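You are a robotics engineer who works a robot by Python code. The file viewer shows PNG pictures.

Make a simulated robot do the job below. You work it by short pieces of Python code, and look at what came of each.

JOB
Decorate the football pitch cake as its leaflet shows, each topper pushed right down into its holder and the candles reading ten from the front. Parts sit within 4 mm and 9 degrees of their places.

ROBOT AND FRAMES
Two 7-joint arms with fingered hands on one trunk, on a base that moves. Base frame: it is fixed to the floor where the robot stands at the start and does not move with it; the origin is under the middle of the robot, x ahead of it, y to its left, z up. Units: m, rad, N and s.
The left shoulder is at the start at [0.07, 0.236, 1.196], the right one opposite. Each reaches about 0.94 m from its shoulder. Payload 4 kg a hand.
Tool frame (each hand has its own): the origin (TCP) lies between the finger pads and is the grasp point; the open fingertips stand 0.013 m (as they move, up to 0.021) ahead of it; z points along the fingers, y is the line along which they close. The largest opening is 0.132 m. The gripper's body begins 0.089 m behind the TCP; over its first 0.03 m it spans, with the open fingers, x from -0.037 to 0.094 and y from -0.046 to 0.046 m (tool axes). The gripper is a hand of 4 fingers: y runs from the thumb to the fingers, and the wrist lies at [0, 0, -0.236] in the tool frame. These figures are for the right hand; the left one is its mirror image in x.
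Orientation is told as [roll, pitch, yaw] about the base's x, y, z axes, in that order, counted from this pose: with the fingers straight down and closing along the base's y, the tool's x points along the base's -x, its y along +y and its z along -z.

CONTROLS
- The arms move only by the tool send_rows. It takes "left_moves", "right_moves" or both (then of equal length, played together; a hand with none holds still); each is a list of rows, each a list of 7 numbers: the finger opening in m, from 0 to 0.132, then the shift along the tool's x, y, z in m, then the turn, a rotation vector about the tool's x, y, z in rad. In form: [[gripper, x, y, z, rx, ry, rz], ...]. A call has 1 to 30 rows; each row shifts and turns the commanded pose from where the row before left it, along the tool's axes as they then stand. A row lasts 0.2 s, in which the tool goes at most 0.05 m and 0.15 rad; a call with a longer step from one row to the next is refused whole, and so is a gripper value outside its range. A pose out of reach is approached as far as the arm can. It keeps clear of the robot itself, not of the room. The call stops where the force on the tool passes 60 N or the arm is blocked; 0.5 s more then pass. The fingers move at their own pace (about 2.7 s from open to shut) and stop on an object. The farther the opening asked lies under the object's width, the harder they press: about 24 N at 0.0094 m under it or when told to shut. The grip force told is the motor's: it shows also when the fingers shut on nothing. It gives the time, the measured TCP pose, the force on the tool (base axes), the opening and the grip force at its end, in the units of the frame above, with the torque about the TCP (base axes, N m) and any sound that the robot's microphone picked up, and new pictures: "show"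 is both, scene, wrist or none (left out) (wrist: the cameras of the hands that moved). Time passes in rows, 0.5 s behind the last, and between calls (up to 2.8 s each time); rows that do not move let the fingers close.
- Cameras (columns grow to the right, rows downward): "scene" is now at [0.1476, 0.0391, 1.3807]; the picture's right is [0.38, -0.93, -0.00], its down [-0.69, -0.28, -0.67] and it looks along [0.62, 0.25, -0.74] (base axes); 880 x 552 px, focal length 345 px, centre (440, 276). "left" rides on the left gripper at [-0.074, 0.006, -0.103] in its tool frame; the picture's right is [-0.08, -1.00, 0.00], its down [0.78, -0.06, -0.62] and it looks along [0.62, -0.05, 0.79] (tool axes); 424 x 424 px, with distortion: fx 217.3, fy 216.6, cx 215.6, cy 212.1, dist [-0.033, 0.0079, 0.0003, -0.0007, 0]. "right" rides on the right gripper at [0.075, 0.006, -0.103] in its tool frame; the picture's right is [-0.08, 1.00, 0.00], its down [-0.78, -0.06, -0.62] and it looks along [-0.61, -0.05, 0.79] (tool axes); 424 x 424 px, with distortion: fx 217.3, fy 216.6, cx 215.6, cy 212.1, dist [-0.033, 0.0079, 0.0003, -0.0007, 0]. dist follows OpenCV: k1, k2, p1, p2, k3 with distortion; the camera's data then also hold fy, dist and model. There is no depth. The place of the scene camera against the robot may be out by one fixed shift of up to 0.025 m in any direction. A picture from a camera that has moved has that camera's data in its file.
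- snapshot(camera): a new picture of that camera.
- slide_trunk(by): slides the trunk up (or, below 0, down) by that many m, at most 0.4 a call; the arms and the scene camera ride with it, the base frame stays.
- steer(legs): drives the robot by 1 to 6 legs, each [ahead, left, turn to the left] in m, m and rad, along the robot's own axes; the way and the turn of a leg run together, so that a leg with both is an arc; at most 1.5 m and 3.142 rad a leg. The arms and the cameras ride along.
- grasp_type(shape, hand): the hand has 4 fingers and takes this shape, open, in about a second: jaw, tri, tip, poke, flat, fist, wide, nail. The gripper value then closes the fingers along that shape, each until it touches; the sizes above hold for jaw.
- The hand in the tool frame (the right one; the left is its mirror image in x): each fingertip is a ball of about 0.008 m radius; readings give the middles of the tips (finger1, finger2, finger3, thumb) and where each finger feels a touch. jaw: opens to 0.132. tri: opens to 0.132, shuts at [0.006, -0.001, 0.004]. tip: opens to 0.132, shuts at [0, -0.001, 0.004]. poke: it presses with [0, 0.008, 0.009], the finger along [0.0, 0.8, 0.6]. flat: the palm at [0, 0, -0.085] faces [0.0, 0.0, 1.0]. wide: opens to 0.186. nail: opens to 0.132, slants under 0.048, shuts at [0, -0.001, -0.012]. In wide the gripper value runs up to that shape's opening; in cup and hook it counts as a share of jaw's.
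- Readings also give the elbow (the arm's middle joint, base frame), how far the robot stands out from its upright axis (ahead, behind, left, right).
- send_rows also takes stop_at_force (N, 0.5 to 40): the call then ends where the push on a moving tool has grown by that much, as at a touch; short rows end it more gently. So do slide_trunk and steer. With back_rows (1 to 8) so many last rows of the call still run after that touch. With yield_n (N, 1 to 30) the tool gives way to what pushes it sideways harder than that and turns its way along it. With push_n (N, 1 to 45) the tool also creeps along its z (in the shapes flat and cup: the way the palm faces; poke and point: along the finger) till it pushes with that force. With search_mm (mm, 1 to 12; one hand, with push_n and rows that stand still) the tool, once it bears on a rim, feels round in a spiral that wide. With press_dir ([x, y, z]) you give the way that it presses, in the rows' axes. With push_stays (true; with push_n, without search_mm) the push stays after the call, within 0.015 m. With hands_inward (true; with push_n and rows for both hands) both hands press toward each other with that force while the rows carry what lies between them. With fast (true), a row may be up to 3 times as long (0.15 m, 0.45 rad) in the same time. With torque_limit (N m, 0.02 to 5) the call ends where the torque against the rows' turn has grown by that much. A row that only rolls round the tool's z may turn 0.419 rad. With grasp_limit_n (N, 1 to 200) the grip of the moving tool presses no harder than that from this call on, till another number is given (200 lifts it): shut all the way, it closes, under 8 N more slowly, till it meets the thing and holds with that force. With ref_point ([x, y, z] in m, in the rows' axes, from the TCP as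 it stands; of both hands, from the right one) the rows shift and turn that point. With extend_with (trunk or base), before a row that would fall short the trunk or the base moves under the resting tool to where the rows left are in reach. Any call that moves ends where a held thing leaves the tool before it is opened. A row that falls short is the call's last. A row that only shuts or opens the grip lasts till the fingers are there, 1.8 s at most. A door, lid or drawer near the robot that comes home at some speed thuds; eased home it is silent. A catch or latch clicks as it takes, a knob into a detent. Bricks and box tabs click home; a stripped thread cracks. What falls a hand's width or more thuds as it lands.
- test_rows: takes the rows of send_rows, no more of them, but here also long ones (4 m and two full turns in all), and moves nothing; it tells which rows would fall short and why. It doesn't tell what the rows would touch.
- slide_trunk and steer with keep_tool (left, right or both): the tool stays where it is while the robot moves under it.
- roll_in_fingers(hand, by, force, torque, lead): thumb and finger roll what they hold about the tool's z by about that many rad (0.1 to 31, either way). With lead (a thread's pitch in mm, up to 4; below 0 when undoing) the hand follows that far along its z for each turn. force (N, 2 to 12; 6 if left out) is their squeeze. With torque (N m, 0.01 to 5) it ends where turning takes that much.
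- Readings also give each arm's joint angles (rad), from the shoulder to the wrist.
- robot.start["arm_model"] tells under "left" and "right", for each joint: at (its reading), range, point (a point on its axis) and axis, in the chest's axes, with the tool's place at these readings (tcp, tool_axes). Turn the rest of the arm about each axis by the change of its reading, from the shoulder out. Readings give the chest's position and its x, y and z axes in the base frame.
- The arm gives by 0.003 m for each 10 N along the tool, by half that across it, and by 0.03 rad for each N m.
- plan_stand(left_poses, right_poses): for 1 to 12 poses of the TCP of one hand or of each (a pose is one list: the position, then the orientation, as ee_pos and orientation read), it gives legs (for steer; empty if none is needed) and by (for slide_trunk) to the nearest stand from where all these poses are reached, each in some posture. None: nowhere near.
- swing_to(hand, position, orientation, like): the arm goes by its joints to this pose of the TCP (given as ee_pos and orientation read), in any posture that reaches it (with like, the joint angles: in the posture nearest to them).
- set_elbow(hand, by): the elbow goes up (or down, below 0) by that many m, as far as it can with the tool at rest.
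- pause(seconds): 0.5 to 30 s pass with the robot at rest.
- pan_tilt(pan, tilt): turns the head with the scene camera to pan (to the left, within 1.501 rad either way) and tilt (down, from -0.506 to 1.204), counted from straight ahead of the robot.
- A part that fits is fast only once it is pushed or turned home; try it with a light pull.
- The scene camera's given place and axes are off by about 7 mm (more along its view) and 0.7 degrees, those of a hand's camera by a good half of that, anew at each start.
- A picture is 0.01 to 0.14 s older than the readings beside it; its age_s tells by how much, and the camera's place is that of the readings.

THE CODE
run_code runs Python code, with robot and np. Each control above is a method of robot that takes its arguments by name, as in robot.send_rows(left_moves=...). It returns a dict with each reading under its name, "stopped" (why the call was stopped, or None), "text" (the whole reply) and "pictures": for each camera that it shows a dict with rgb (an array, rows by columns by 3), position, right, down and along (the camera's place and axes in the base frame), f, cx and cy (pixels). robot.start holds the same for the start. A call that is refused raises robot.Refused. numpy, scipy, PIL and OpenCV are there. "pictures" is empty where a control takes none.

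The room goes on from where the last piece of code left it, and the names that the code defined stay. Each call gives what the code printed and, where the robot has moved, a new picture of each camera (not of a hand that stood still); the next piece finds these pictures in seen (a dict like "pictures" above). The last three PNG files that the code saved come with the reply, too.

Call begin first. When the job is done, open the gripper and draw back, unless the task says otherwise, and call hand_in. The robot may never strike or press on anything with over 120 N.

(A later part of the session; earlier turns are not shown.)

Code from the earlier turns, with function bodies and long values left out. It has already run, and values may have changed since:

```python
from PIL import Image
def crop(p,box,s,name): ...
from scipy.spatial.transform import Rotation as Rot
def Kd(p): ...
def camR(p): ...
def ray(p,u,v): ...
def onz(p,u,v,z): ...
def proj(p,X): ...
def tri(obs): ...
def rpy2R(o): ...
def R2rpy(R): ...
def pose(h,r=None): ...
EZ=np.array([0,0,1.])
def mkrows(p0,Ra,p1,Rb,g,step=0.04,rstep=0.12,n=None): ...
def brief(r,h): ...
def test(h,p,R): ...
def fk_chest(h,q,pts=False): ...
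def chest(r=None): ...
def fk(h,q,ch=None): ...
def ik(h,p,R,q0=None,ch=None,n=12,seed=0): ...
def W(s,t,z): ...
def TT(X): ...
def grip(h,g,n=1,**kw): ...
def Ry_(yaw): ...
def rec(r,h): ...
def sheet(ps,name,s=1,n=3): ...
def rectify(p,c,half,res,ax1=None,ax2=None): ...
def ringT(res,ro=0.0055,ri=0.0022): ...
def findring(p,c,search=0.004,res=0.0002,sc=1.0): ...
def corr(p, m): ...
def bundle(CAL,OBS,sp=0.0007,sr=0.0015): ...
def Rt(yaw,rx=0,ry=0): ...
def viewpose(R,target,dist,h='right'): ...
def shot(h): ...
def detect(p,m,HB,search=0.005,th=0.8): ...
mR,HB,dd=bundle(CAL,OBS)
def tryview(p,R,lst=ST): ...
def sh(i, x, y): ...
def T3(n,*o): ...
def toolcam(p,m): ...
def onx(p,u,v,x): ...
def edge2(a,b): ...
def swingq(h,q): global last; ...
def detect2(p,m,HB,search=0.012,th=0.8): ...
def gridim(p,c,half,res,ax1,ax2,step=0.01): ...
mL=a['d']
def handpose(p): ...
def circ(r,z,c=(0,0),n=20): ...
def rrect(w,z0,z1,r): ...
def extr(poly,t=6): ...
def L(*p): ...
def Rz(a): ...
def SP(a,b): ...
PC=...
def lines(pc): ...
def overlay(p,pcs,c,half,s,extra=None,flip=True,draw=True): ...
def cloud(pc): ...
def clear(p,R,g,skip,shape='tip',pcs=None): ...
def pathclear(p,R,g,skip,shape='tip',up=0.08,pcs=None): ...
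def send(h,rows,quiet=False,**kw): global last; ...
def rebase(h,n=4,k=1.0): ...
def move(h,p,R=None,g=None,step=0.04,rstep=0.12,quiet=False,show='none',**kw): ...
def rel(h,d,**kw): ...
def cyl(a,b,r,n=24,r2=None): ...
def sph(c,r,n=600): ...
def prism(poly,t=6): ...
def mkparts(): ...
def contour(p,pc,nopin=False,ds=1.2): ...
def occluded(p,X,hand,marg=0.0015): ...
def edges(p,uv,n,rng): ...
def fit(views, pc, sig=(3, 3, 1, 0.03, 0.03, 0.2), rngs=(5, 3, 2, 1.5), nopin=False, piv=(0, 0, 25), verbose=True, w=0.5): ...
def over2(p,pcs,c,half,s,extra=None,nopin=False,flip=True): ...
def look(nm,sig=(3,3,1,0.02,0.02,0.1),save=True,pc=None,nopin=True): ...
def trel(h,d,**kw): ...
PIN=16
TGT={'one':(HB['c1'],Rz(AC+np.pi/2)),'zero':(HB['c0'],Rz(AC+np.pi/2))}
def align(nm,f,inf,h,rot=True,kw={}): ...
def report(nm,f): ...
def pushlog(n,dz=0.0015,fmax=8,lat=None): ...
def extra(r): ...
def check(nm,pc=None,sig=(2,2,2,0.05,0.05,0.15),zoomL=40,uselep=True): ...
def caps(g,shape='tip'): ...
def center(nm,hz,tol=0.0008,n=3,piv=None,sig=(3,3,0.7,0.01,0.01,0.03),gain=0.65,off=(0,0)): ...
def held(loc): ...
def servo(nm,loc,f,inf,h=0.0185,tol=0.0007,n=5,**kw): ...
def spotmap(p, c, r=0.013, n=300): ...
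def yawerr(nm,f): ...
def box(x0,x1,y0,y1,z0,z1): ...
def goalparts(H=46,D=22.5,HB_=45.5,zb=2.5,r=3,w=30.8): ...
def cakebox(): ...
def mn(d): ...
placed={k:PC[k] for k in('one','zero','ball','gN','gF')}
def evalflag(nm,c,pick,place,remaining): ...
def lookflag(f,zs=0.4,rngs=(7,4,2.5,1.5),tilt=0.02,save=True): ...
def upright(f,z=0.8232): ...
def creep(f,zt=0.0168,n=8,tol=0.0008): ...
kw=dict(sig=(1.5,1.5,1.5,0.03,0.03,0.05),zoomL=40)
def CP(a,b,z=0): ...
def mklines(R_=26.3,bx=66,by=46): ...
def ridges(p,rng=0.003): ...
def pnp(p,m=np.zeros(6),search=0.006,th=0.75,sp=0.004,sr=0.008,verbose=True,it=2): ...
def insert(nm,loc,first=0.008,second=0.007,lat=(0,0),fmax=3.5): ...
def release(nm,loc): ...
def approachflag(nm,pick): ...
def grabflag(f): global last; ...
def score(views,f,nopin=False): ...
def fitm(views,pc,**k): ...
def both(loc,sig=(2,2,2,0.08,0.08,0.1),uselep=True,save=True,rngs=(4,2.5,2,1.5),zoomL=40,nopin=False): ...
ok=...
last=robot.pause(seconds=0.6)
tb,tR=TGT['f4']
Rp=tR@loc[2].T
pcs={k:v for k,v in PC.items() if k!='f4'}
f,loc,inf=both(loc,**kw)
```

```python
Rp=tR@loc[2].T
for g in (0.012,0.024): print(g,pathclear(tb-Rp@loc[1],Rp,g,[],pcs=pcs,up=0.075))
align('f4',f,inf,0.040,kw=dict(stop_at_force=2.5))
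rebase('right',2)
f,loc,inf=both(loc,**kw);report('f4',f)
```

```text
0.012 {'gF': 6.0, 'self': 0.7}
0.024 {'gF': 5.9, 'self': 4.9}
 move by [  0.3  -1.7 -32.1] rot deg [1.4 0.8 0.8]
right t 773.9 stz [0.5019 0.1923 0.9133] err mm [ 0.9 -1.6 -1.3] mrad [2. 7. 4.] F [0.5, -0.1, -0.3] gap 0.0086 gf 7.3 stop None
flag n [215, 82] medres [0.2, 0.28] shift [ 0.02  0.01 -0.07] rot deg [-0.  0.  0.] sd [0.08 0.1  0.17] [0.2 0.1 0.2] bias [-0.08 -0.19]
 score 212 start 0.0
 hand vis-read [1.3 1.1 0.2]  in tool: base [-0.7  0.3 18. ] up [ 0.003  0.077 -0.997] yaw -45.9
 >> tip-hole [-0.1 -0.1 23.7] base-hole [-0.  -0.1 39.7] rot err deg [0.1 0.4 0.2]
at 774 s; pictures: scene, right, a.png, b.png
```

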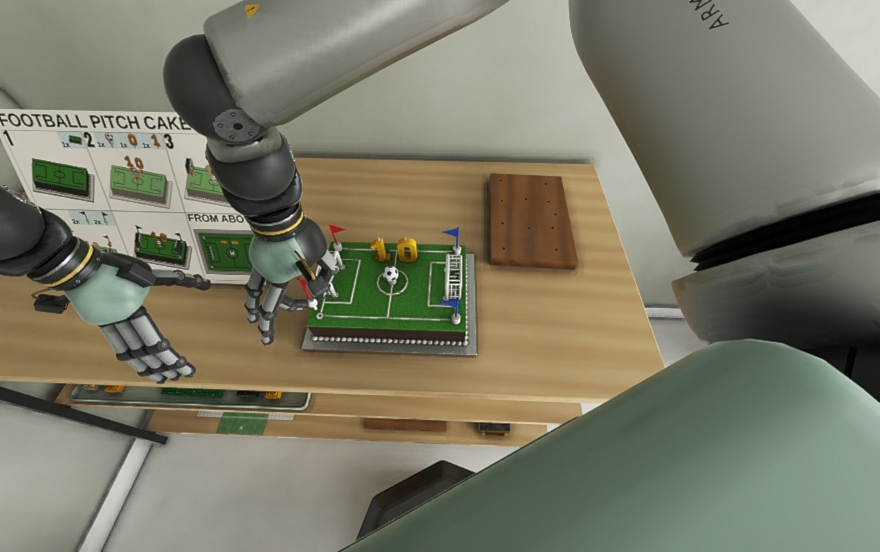

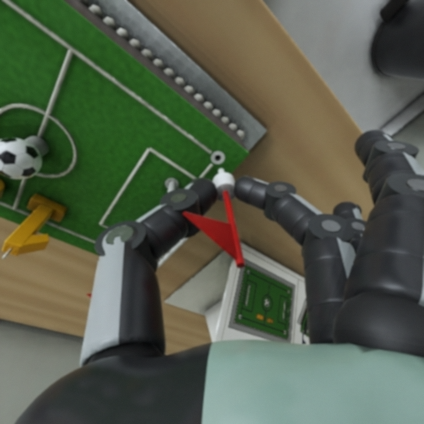

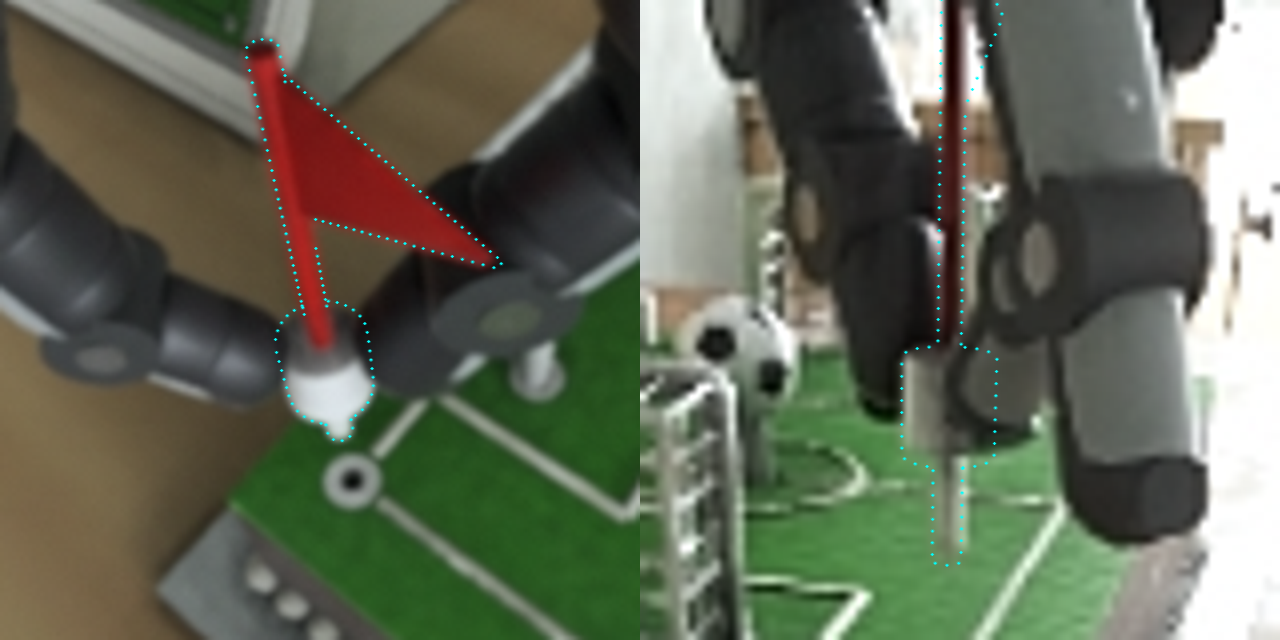

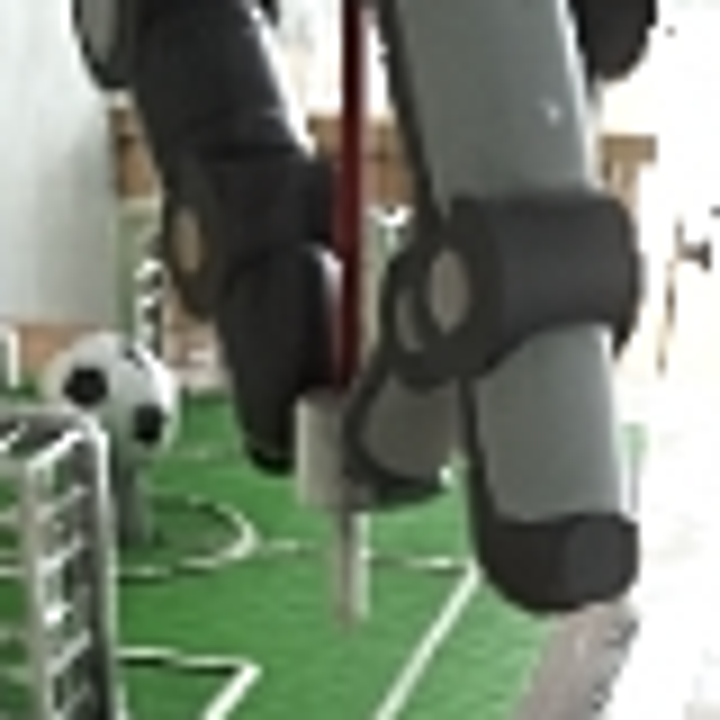

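```python
align('f4',f,inf,0.024,rot=False,kw=dict(stop_at_force=2))
f,loc,inf=both(loc,**kw);report('f4',f);print(last['right_mean force'],last.get('right_touch'))
f,loc,inf=servo('f4',loc,f,inf,h=0.0185,**kw)
```

```text
move by [  0.1   0.1 -15.7] rot deg [0. 0. 0.]
right t 775.6 stz [0.5028 0.195  0.8978] err mm [0.9 2.1 0.3] mrad [ 1.  3. -0.] F [-0.6, 0.9, 0.3] gap 0.0086 gf 6.6 stop None
flag n [215, 68] medres [0.17, 0.32] shift [ 0.01  0.01 -0.03] rot deg [-0.  0. -0.] sd [0.09 0.11 0.19] [0.1 0.1 0.2] bias [ 0.05 -0.13]
 score 182 start 0.0
 hand vis-read [ 0.5 -1.2 -0.4]  in tool: base [-1.   0.3 18.1] up [ 0.009  0.075 -0.997] yaw -45.9
 >> tip-hole [0.3 0.5 7.5] base-hole [ 0.4  0.4 23.5] rot err deg [0.4 0.3 0.1]
[-0.18, 0.11, 0.1] [None, [-0.0003, 0.007, 0.0053], None, [0.0003, -0.006, 0.0037]]
flag n [217, 61] medres [0.19, 0.43] shift [ 0.01  0.02 -0.01] rot deg [-0.  0. -0.] sd [0.09 0.11 0.18] [0.1 0.1 0.2] bias [ 0.01 -0.24]
 score 190 start 0.0
 hand vis-read [ 1.3 -0.7  1.4]  in tool: base [-0.8  0.2 17.5] up [ 0.017  0.069 -0.998] yaw -46.1
 >> tip-hole [0.3 0.3 4.5] base-hole [ 0.4  0.  20.5] rot err deg [1.  0.2 0.2]
flag n [218, 58] medres [0.16, 0.29] shift [-0.01 -0.02 -0.03] rot deg [-0.1  0.  -0. ] sd [0.08 0.11 0.18] [0.2 0.1 0.2] bias [ 0.07 -0.32]
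 score 181 start 1.3
 hand vis-read [1.2 0.4 1. ]  in tool: base [-0.9  0.1 17.7] up [ 0.015  0.07  -0.998] yaw -46.0
 >> tip-hole [-0.  -0.4  2.5] base-hole [ 0.1 -0.7 18.5] rot err deg [0.9 0.2 0.2]
at 779 s; pictures: scene, right, a.png, b.png
```

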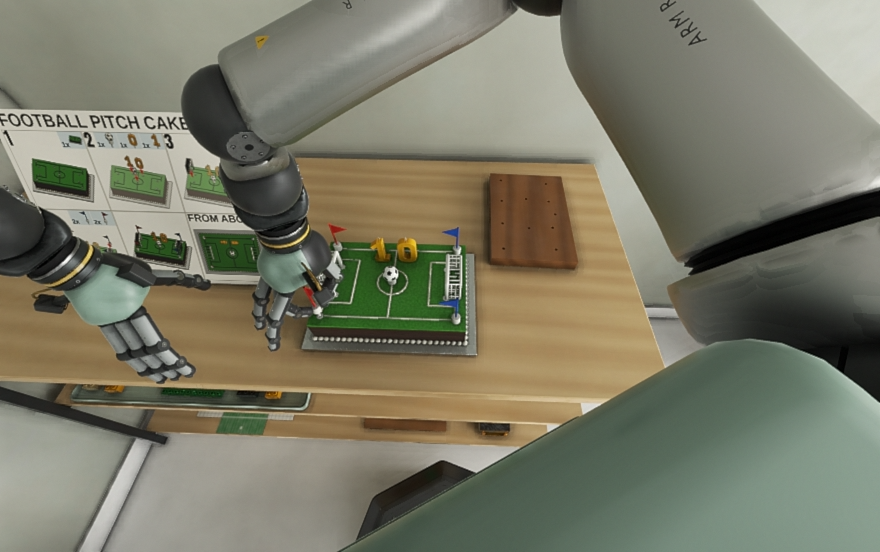

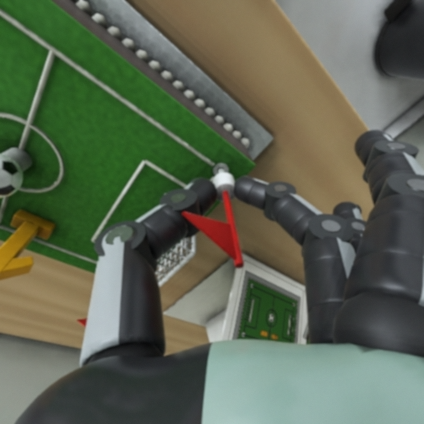

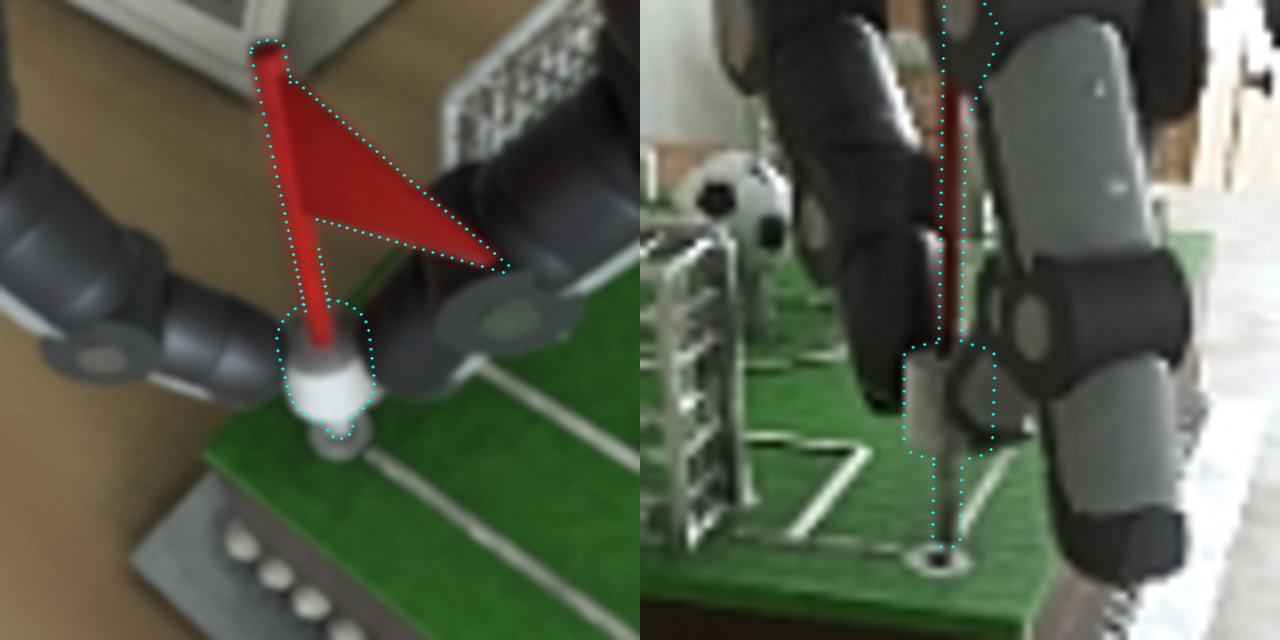

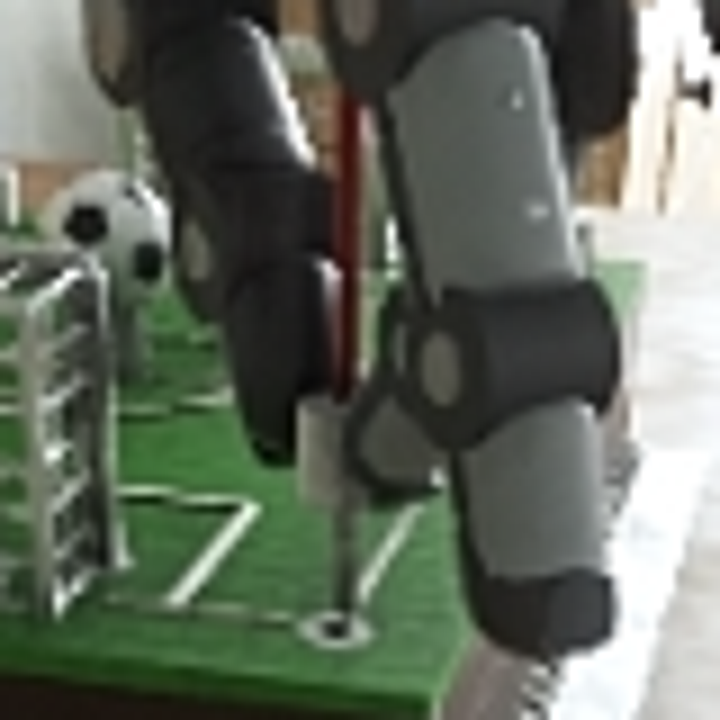

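```python
rel('right',W(0.0008,0.0006,-0.0002),step=0.002,quiet=True)
f,loc,inf=both(loc,**kw);report('f4',f)
from PIL import ImageDraw
ims=[]
for (q,_),rad in zip(inf['views'],(16,12)):
    uv=proj(q,np.array([HB['NL'],f[1]-PIN/1000*f[2][:,2]]));c=np.round(uv[0]).astype(int);z=480//(2*rad)
    im=Image.fromarray(q['rgb'][c[1]-rad:c[1]+rad,c[0]-rad:c[0]+rad]).resize((2*rad*z,2*rad*z),Image.BICUBIC);d=ImageDraw.Draw(im)
    for u,col in zip(uv,('cyan','magenta')):
        x,y=(u-(c-rad)+0.5)*z;d.ellipse([x-3,y-3,x+3,y+3],outline=col)
    ims.append(np.array(im.rotate(180)))
Image.fromarray(np.hstack(ims)).save('c.png')
```

```text
flag n [216, 62] medres [0.15, 0.24] shift [-0.01 -0.02  0.01] rot deg [-0. -0.  0.] sd [0.09 0.12 0.19] [0.1 0.1 0.2] bias [ 0.05 -0.36]
 score 185 start 0.0
 hand vis-read [ 1.  -0.  -0.7]  in tool: base [-1.1  0.2 17.7] up [ 0.018  0.07  -0.998] yaw -46.0
 >> tip-hole [0.5 1.1 2.7] base-hole [ 0.6  0.8 18.7] rot err deg [1.  0.1 0.2]
at 780 s; pictures: scene, a.png, b.png, c.png
```

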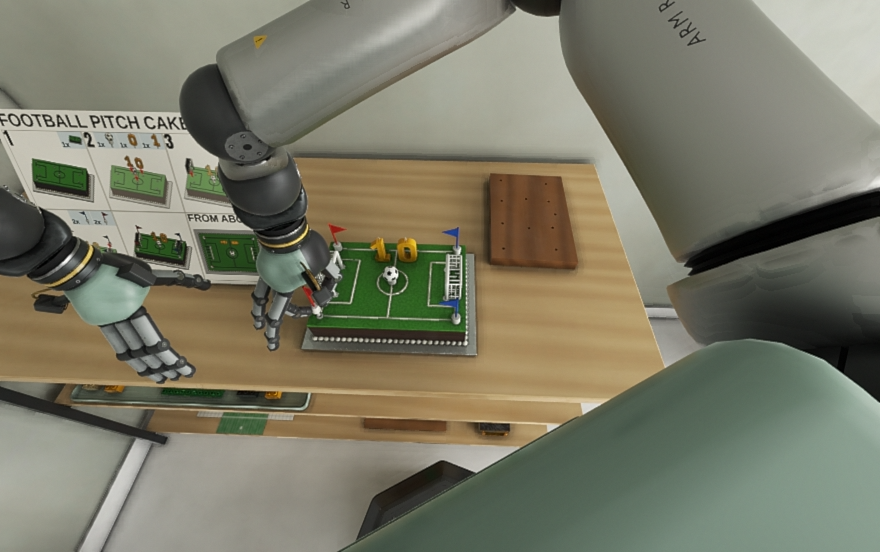

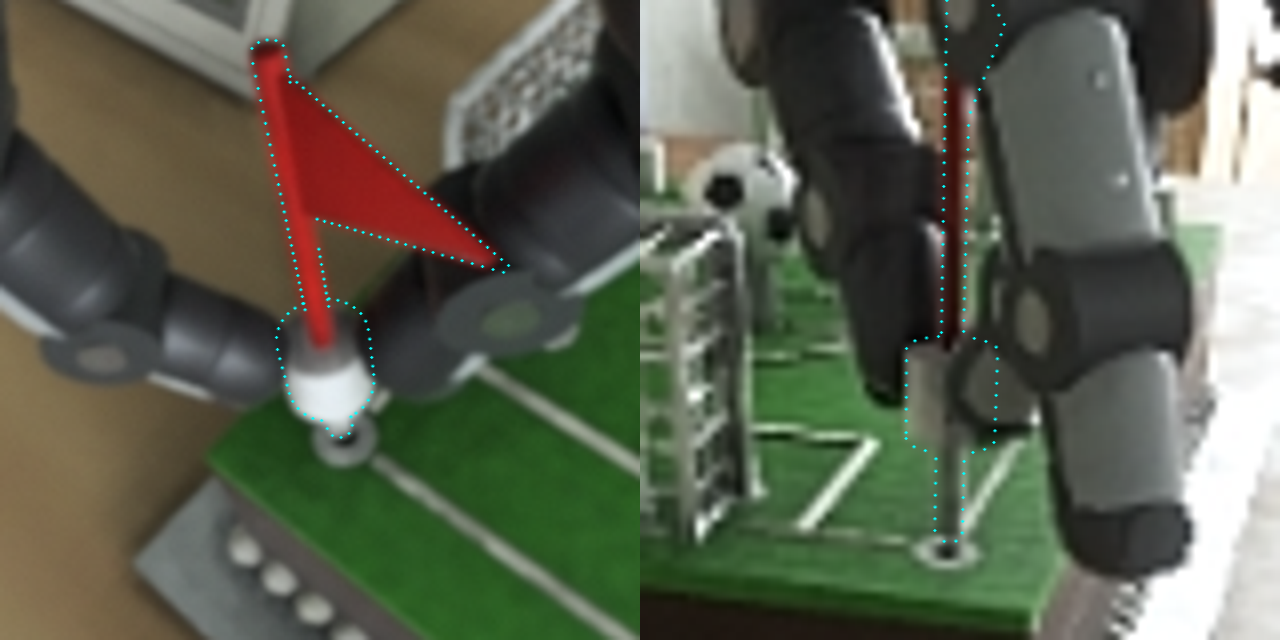

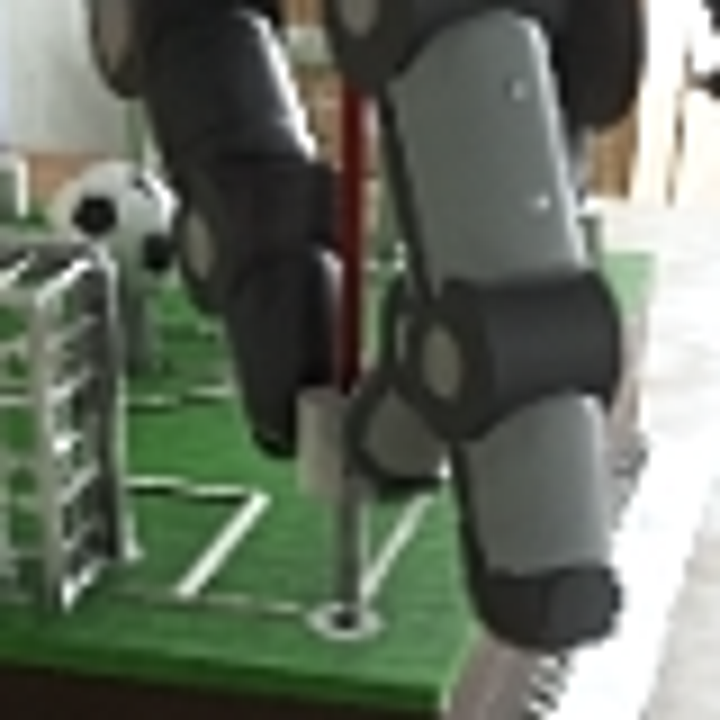

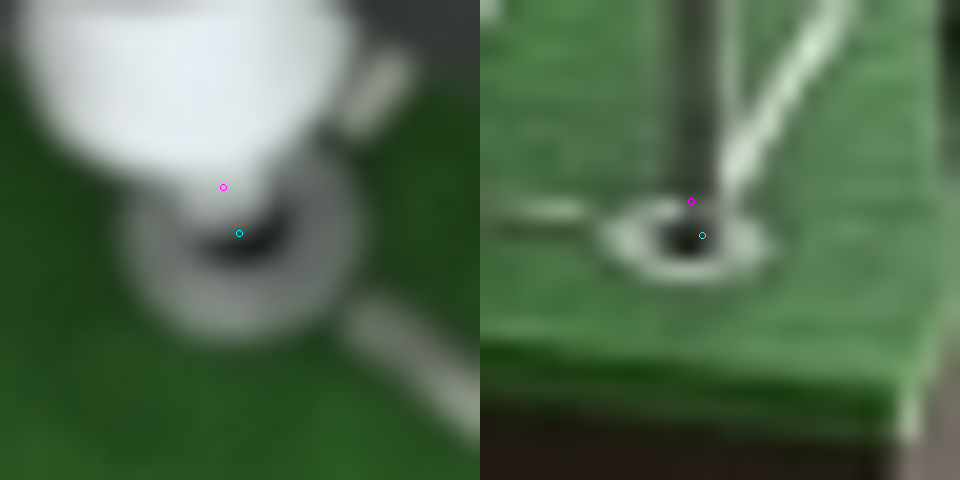

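```python
f,loc,inf=insert('f4',loc,lat=(0.0001,-0.0004))
```

```text
right t 782.1 stz [0.5031 0.1937 0.8834] err mm [ 0.8  1.1 -0.2] mrad [2. 2. 1.] F [-0.3, 0.4, -0.2] gap 0.0089 gf 6.4 stop None
flag n [213, 35] medres [0.13, 0.22] shift [ 0.    0.01 -0.03] rot deg [-0.  0. -0.] sd [0.1  0.13 0.21] [0.2 0.1 0.2] bias [ 0.09 -0.07]
 score 160 start 0.0
 hand vis-read [ 0.8 -0.3 -0. ]  in tool: base [-0.7  0.1 17.8] up [ 0.01   0.07  -0.998] yaw -45.9
 >> tip-hole [ 1.   0.  -6.3] base-hole [ 1.1 -0.2  9.8] rot err deg [0.7 0.4 0.1]
[-0.26, -0.31, 0.25] [None, [-0.0007, 0.0073, 0.0052], None, [-0.0001, -0.0063, 0.0037]]
right t 784.4 stz [0.5032 0.1939 0.8768] err mm [1.3 1.2 0.2] mrad [ 1. -1.  2.] F [0.1, 0.0, 0.5] gap 0.0089 gf 7.1 stop None
 cmd z 0.8755 z 0.8753 F [-0.2  0.3 -0.2] gf 7.1 None []
 cmd z 0.8744 z 0.8741 F [ 0.  -0.1 -0.3] gf 7.2 None []
 cmd z 0.8733 z 0.8736 F [ 0.1  0.5 -0.2] gf 6.9 None []
 cmd z 0.8722 z 0.8722 F [0.2 0.2 0.2] gf 6.7 None []
 cmd z 0.8711 z 0.8703 F [ 0.5 -0.5  1.4] gf 6.3 None []
 cmd z 0.8700 z 0.8701 F [-0.2 -0.5  1.7] gf 6.4 None []
 cmd z 0.8689 z 0.8706 F [ 0.3 -0.2  4.4] gf 7.7 None []
[None, [-0.0001, 0.0067, 0.0052], None, [0.0002, -0.0089, 0.0062]]
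flag n [214, 32] medres [0.13, 0.27] shift [ 0.01  0.01 -0.02] rot deg [-0.  0. -0.] sd [0.12 0.15 0.25] [0.2 0.1 0.2] bias [ 0.12 -0.08]
 score 150 start 0.0
 hand vis-read [0.4 0.1 1.7]  in tool: base [-0.7  0.  17.2] up [ 0.018  0.078 -0.997] yaw -46.2
 >> tip-hole [  0.5   0.6 -17. ] base-hole [ 0.5  0.4 -1. ] rot err deg [ 0.8 -0.2  0.4]
at 793 s; pictures: scene, right, a.png, b.png
```

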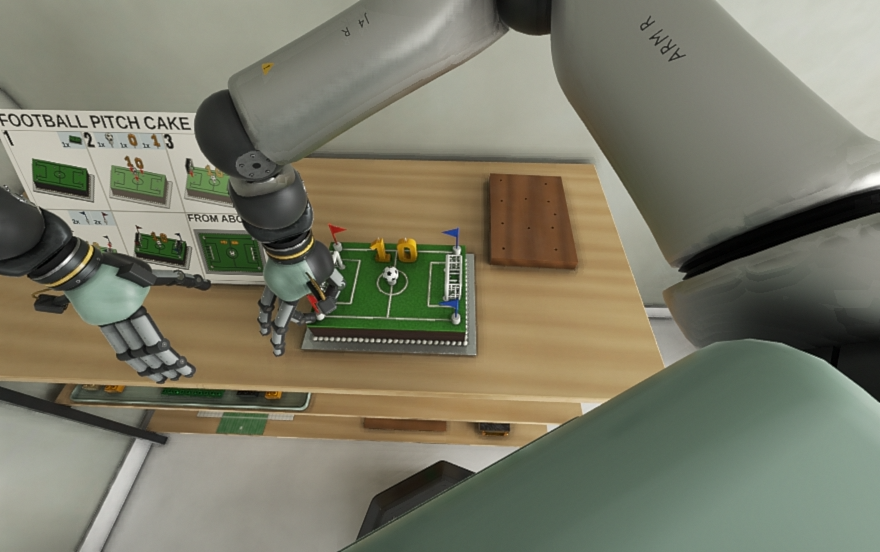

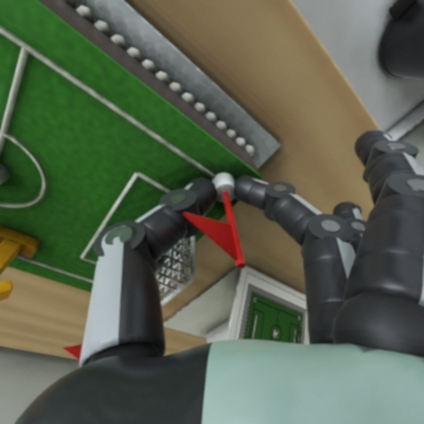

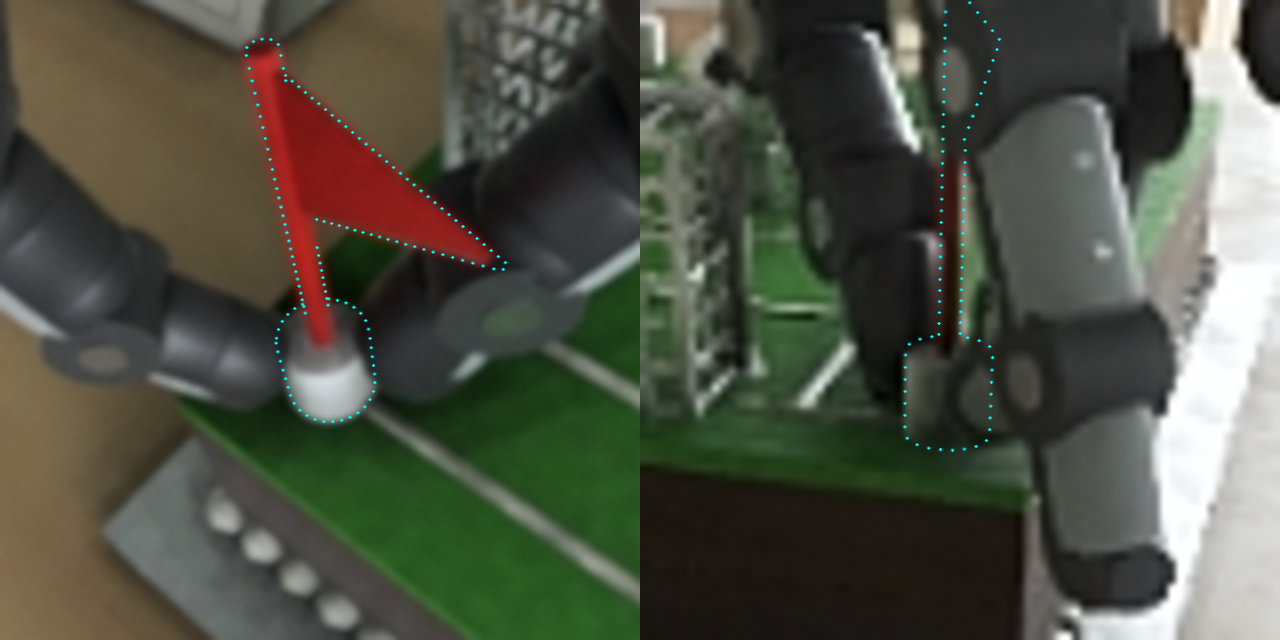

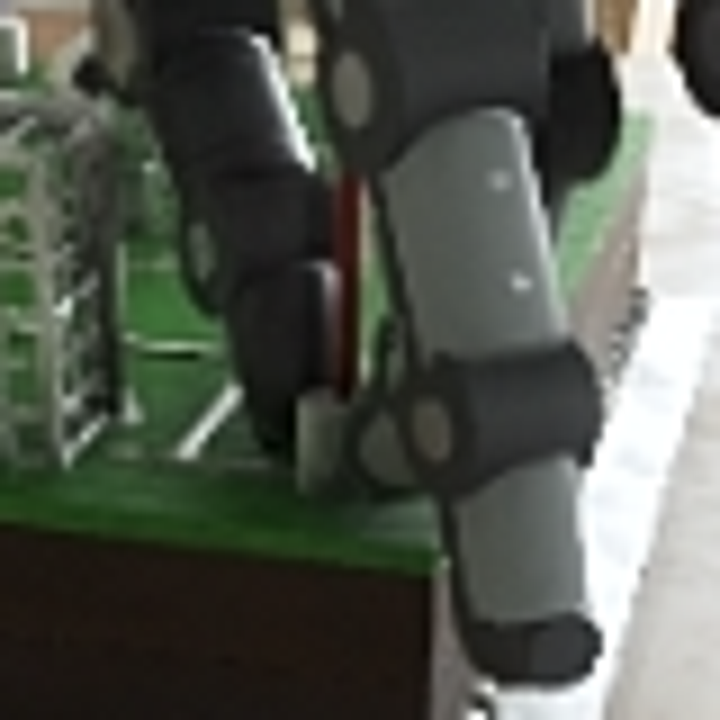

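```python
f=release('f4',loc);placed['f4']=PC['f4']
r=rel('right',[0,0,0.05],step=0.01)
```

```text
cmd z 0.8700 z 0.8708 F [ 0.2 -0.3  2.6] gf 7.1 None []
 cmd z 0.8711 z 0.8718 F [0.1 0.1 1.2] gf 7.0 None []
 cmd z 0.8722 z 0.8718 F [-0.  -0.1  1. ] gf 7.4 None []
 cmd z 0.8733 z 0.8719 F [ 0.1  0.2 -0.5] gf 7.3 None []
right t 798.9 stz [0.5026 0.1941 0.8719] err mm [ 0.7  1.4 -1.4] mrad [2. 2. 2.] F [-0.5, 0.5, 0.6] gap 0.0238 gf 0.1 stop None
flag n [247, 49] medres [0.2, 0.24] shift [ 0.02  0.03 -0.06] rot deg [-0.  0. -0.] sd [0.09 0.11 0.19] [0.2 0.1 0.2] bias [ 0.2  -0.14]
 score 160 start 0.0
 hand vis-read [ 0.7 -0.3  1.5]  in tool: base [-1.1 -0.  19. ] up [ 0.016  0.079 -0.997] yaw -46.0
 >> tip-hole [  0.8   0.6 -17.8] base-hole [ 0.8  0.4 -1.7] rot err deg [ 0.6 -0.1  0.2]
{'gF': 5.5, 'self': 4.5}
right t 802.0 stz [0.5032 0.1932 0.8932] err mm [ 1.3  0.5 -0.1] mrad [2. 2. 2.] F [-0.2, 0.2, -0.2] gap 0.0238 gf 0.0 stop None
right t 804.4 stz [0.5017 0.1942 0.9536] err mm [-0.2  1.6  0.3] mrad [2. 2. 2.] F [0.8, 0.6, 0.7] gap 0.0238 gf 0.0 stop None
flag n [128, 114] medres [0.21, 0.18] shift [-0.1   0.04  0.14] rot deg [-0.5  0.1 -1.1] sd [0.07 0.1  0.18] [0.2 0.2 0.4] bias [ 0.42 -0.15]
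 >> tip-hole [  0.6   0.3 -17.6] base-hole [ 0.6  0.2 -1.6] rot err deg [ 0.1  0.  -0.8]
right t 806.3 stz [0.5032 0.1951 1.0035] err mm [1.3 2.5 0.2] mrad [2. 2. 2.] F [0.2, -0.6, -0.1] gap 0.0238 gf 0.1 stop None
at 806 s; pictures: scene, right, a.png
```

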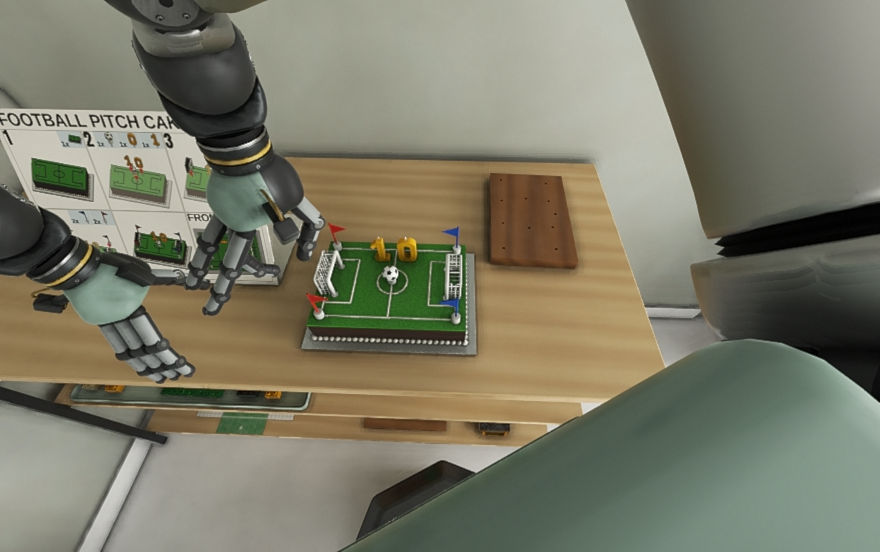

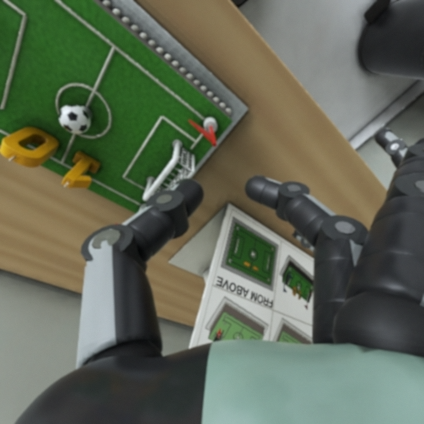

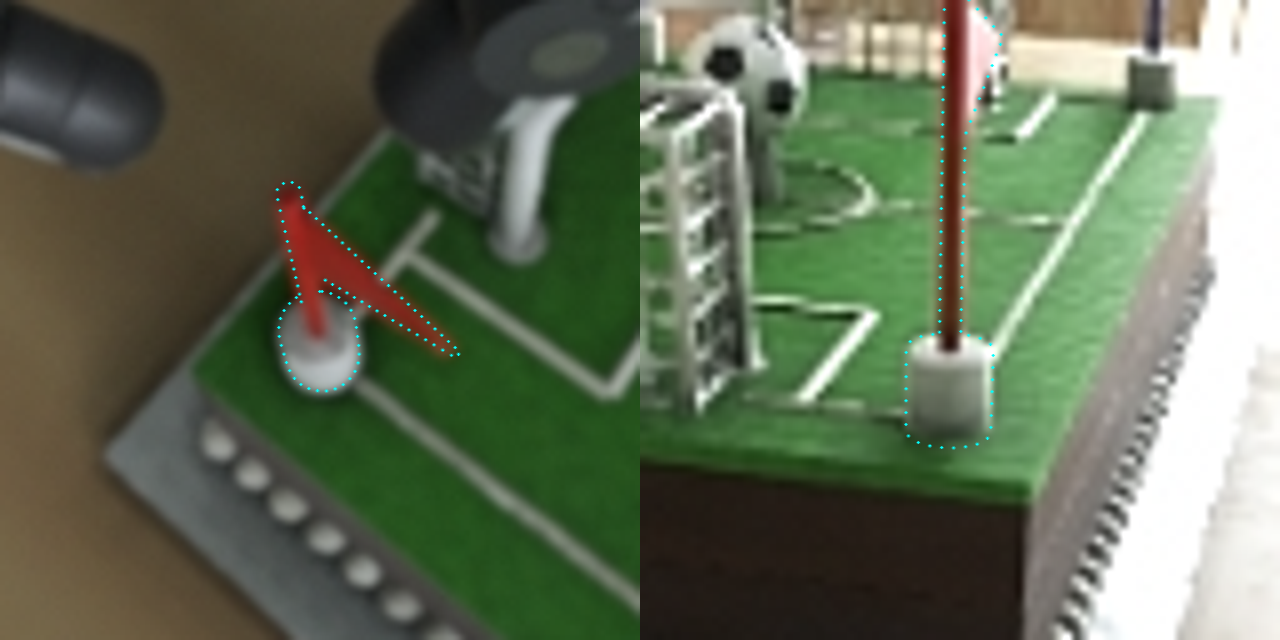

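```python
r=move('right',W(0.55,0.06,1.035),Ry_(np.radians(90)),step=0.025)
r=move('right',W(0.55,-0.03,1.035),g=0.13,step=0.025)
r=grip('right',0.13,8)
print(last['right_finger_gap'],last['right_joint angles'])
s_=robot.snapshot(camera='scene')['pictures']['scene']
Image.fromarray(s_['rgb'][200:370,280:500]).resize((1100,850),Image.LANCZOS).save('a.png')
```

```text
right t 808.3 stz [0.5493 0.0626 1.0344] err mm [-0.7  2.6 -0.6] mrad [-1. -1.  4.] F [0.0, 0.0, -0.2] gap 0.0238 gf 0.1 stop None
right t 809.7 stz [ 0.5498 -0.0271  1.0357] err mm [-0.2  2.9  0.7] mrad [-1. -1.  2.] F [-0.2, -0.1, 0.3] gap 0.0949 gf 0.1 stop None
right t 811.5 stz [ 0.5498 -0.0273  1.0362] err mm [-0.2  2.7  1.2] mrad [-1. -1.  2.] F [0.1, 0.5, 1.3] gap 0.1303 gf 0.1 stop None
0.1303 [2.428, 0.747, -2.07, 2.258, -1.283, 0.539, 0.34]
at 812 s; pictures: scene, right, a.png
```

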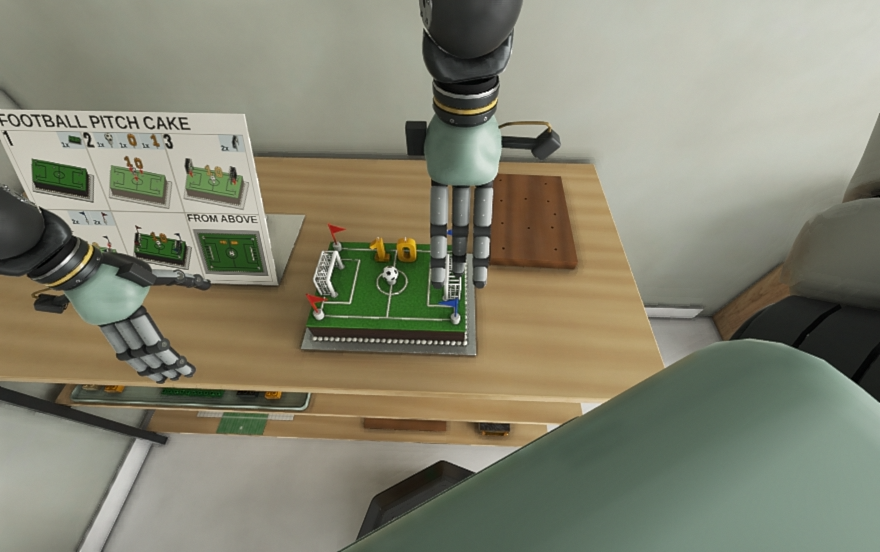

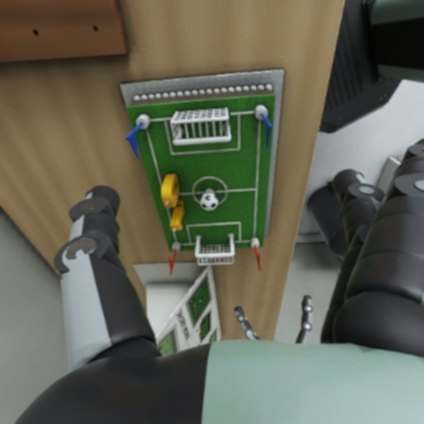

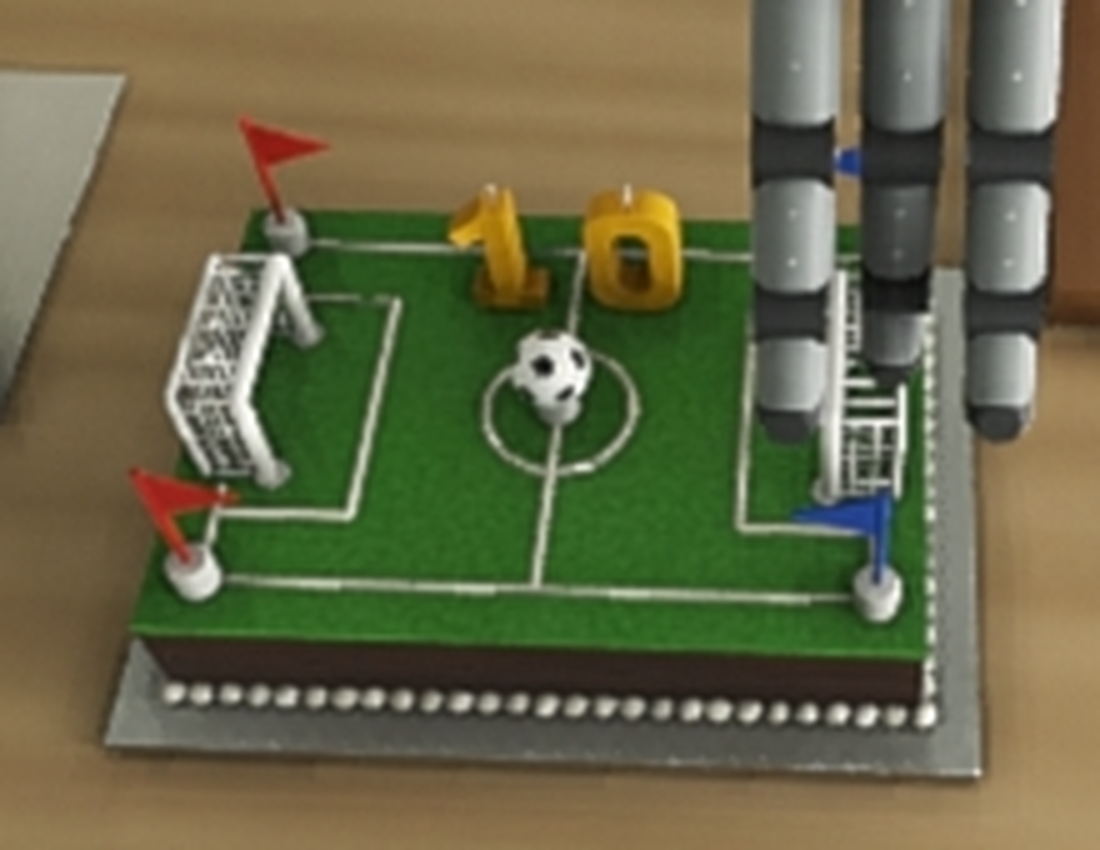

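```python
pr=shot('right');tp,R,qr=handpose(pr);hd=(tp,R,last['right_finger_gap'],last['right_shape'])
ql1=pnp(robot.snapshot(camera='left')['pictures']['left'],mL,verbose=False)
r=move('left',W(0.40,0.265,0.90),Rt(2.6,0,0.25),step=0.015,rstep=0.08,stop_at_force=4)
last=robot.pause(seconds=0.6)
ql2=pnp(robot.snapshot(camera='left')['pictures']['left'],mL,verbose=False)
FIN={}
for nm in ['one','zero','ball','gN','gF','f1','f2','f3','f4']:
    g=fit([(qr,hd),(ql2,hd)],PC[nm],sig=(1,1,1.5,0.02,0.02,0.12),nopin=True,rngs=(2.5,2,1.5),verbose=False);FIN[nm]=g
    print(nm,end='');report(nm,g)
c=HB['C']+0.02*EZ
Image.fromarray(over2(qr,list(FIN.values()),c,110,5,nopin=True)).save('a.png')
Image.fromarray(overlay(ql2,[],c,95,6)).save('b.png')
```

```text
left t 817.4 stz [0.3999 0.2658 0.8973] err mm [-0.1  0.8 -2.7] mrad [-3.  2. -8.] F [0.2, 0.8, -0.1] gap 0.132 gf 0.0 stop None
one >> tip-hole [ -0.7   0.  -17.1] base-hole [-0.7 -0.  -1.1] rot err deg [ 0.1 -0.1 -2.9]
zero >> tip-hole [  0.1   0.9 -16.4] base-hole [ 0.1  1.  -0.4] rot err deg [-0.3  0.2  0.3]
ball >> tip-hole [  0.6   1.5 -17.5] base-hole [ 0.6  1.5 -1.5] rot err deg [ 0.  -0.2  2.5]
gN >> tip-hole [ -1.3  -0.4 -18.7] base-hole [-1.1 -0.5 -2.7] rot err deg [0.3 0.5 0.1]
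gF >> tip-hole [ -0.4   0.1 -18.5] base-hole [-0.5  0.3 -2.5] rot err deg [-0.8 -0.3 -0.4]
f1 >> tip-hole [  0.3  -0.1 -17.4] base-hole [ 0.3 -0.1 -1.4] rot err deg [ 0.1 -0.1  1.2]
f2 >> tip-hole [  0.9  -0.3 -17.6] base-hole [ 0.9 -0.3 -1.6] rot err deg [-0.1 -0.   0.7]
f3 >> tip-hole [ -0.2  -0.4 -16.5] base-hole [-0.2 -0.5 -0.5] rot err deg [ 0.3 -0.  -1. ]
f4 >> tip-hole [ -0.3  -0.1 -17.6] base-hole [-0.2 -0.1 -1.6] rot err deg [-0.1  0.2  1.1]
at 818 s; pictures: scene, left, a.png, b.png
```

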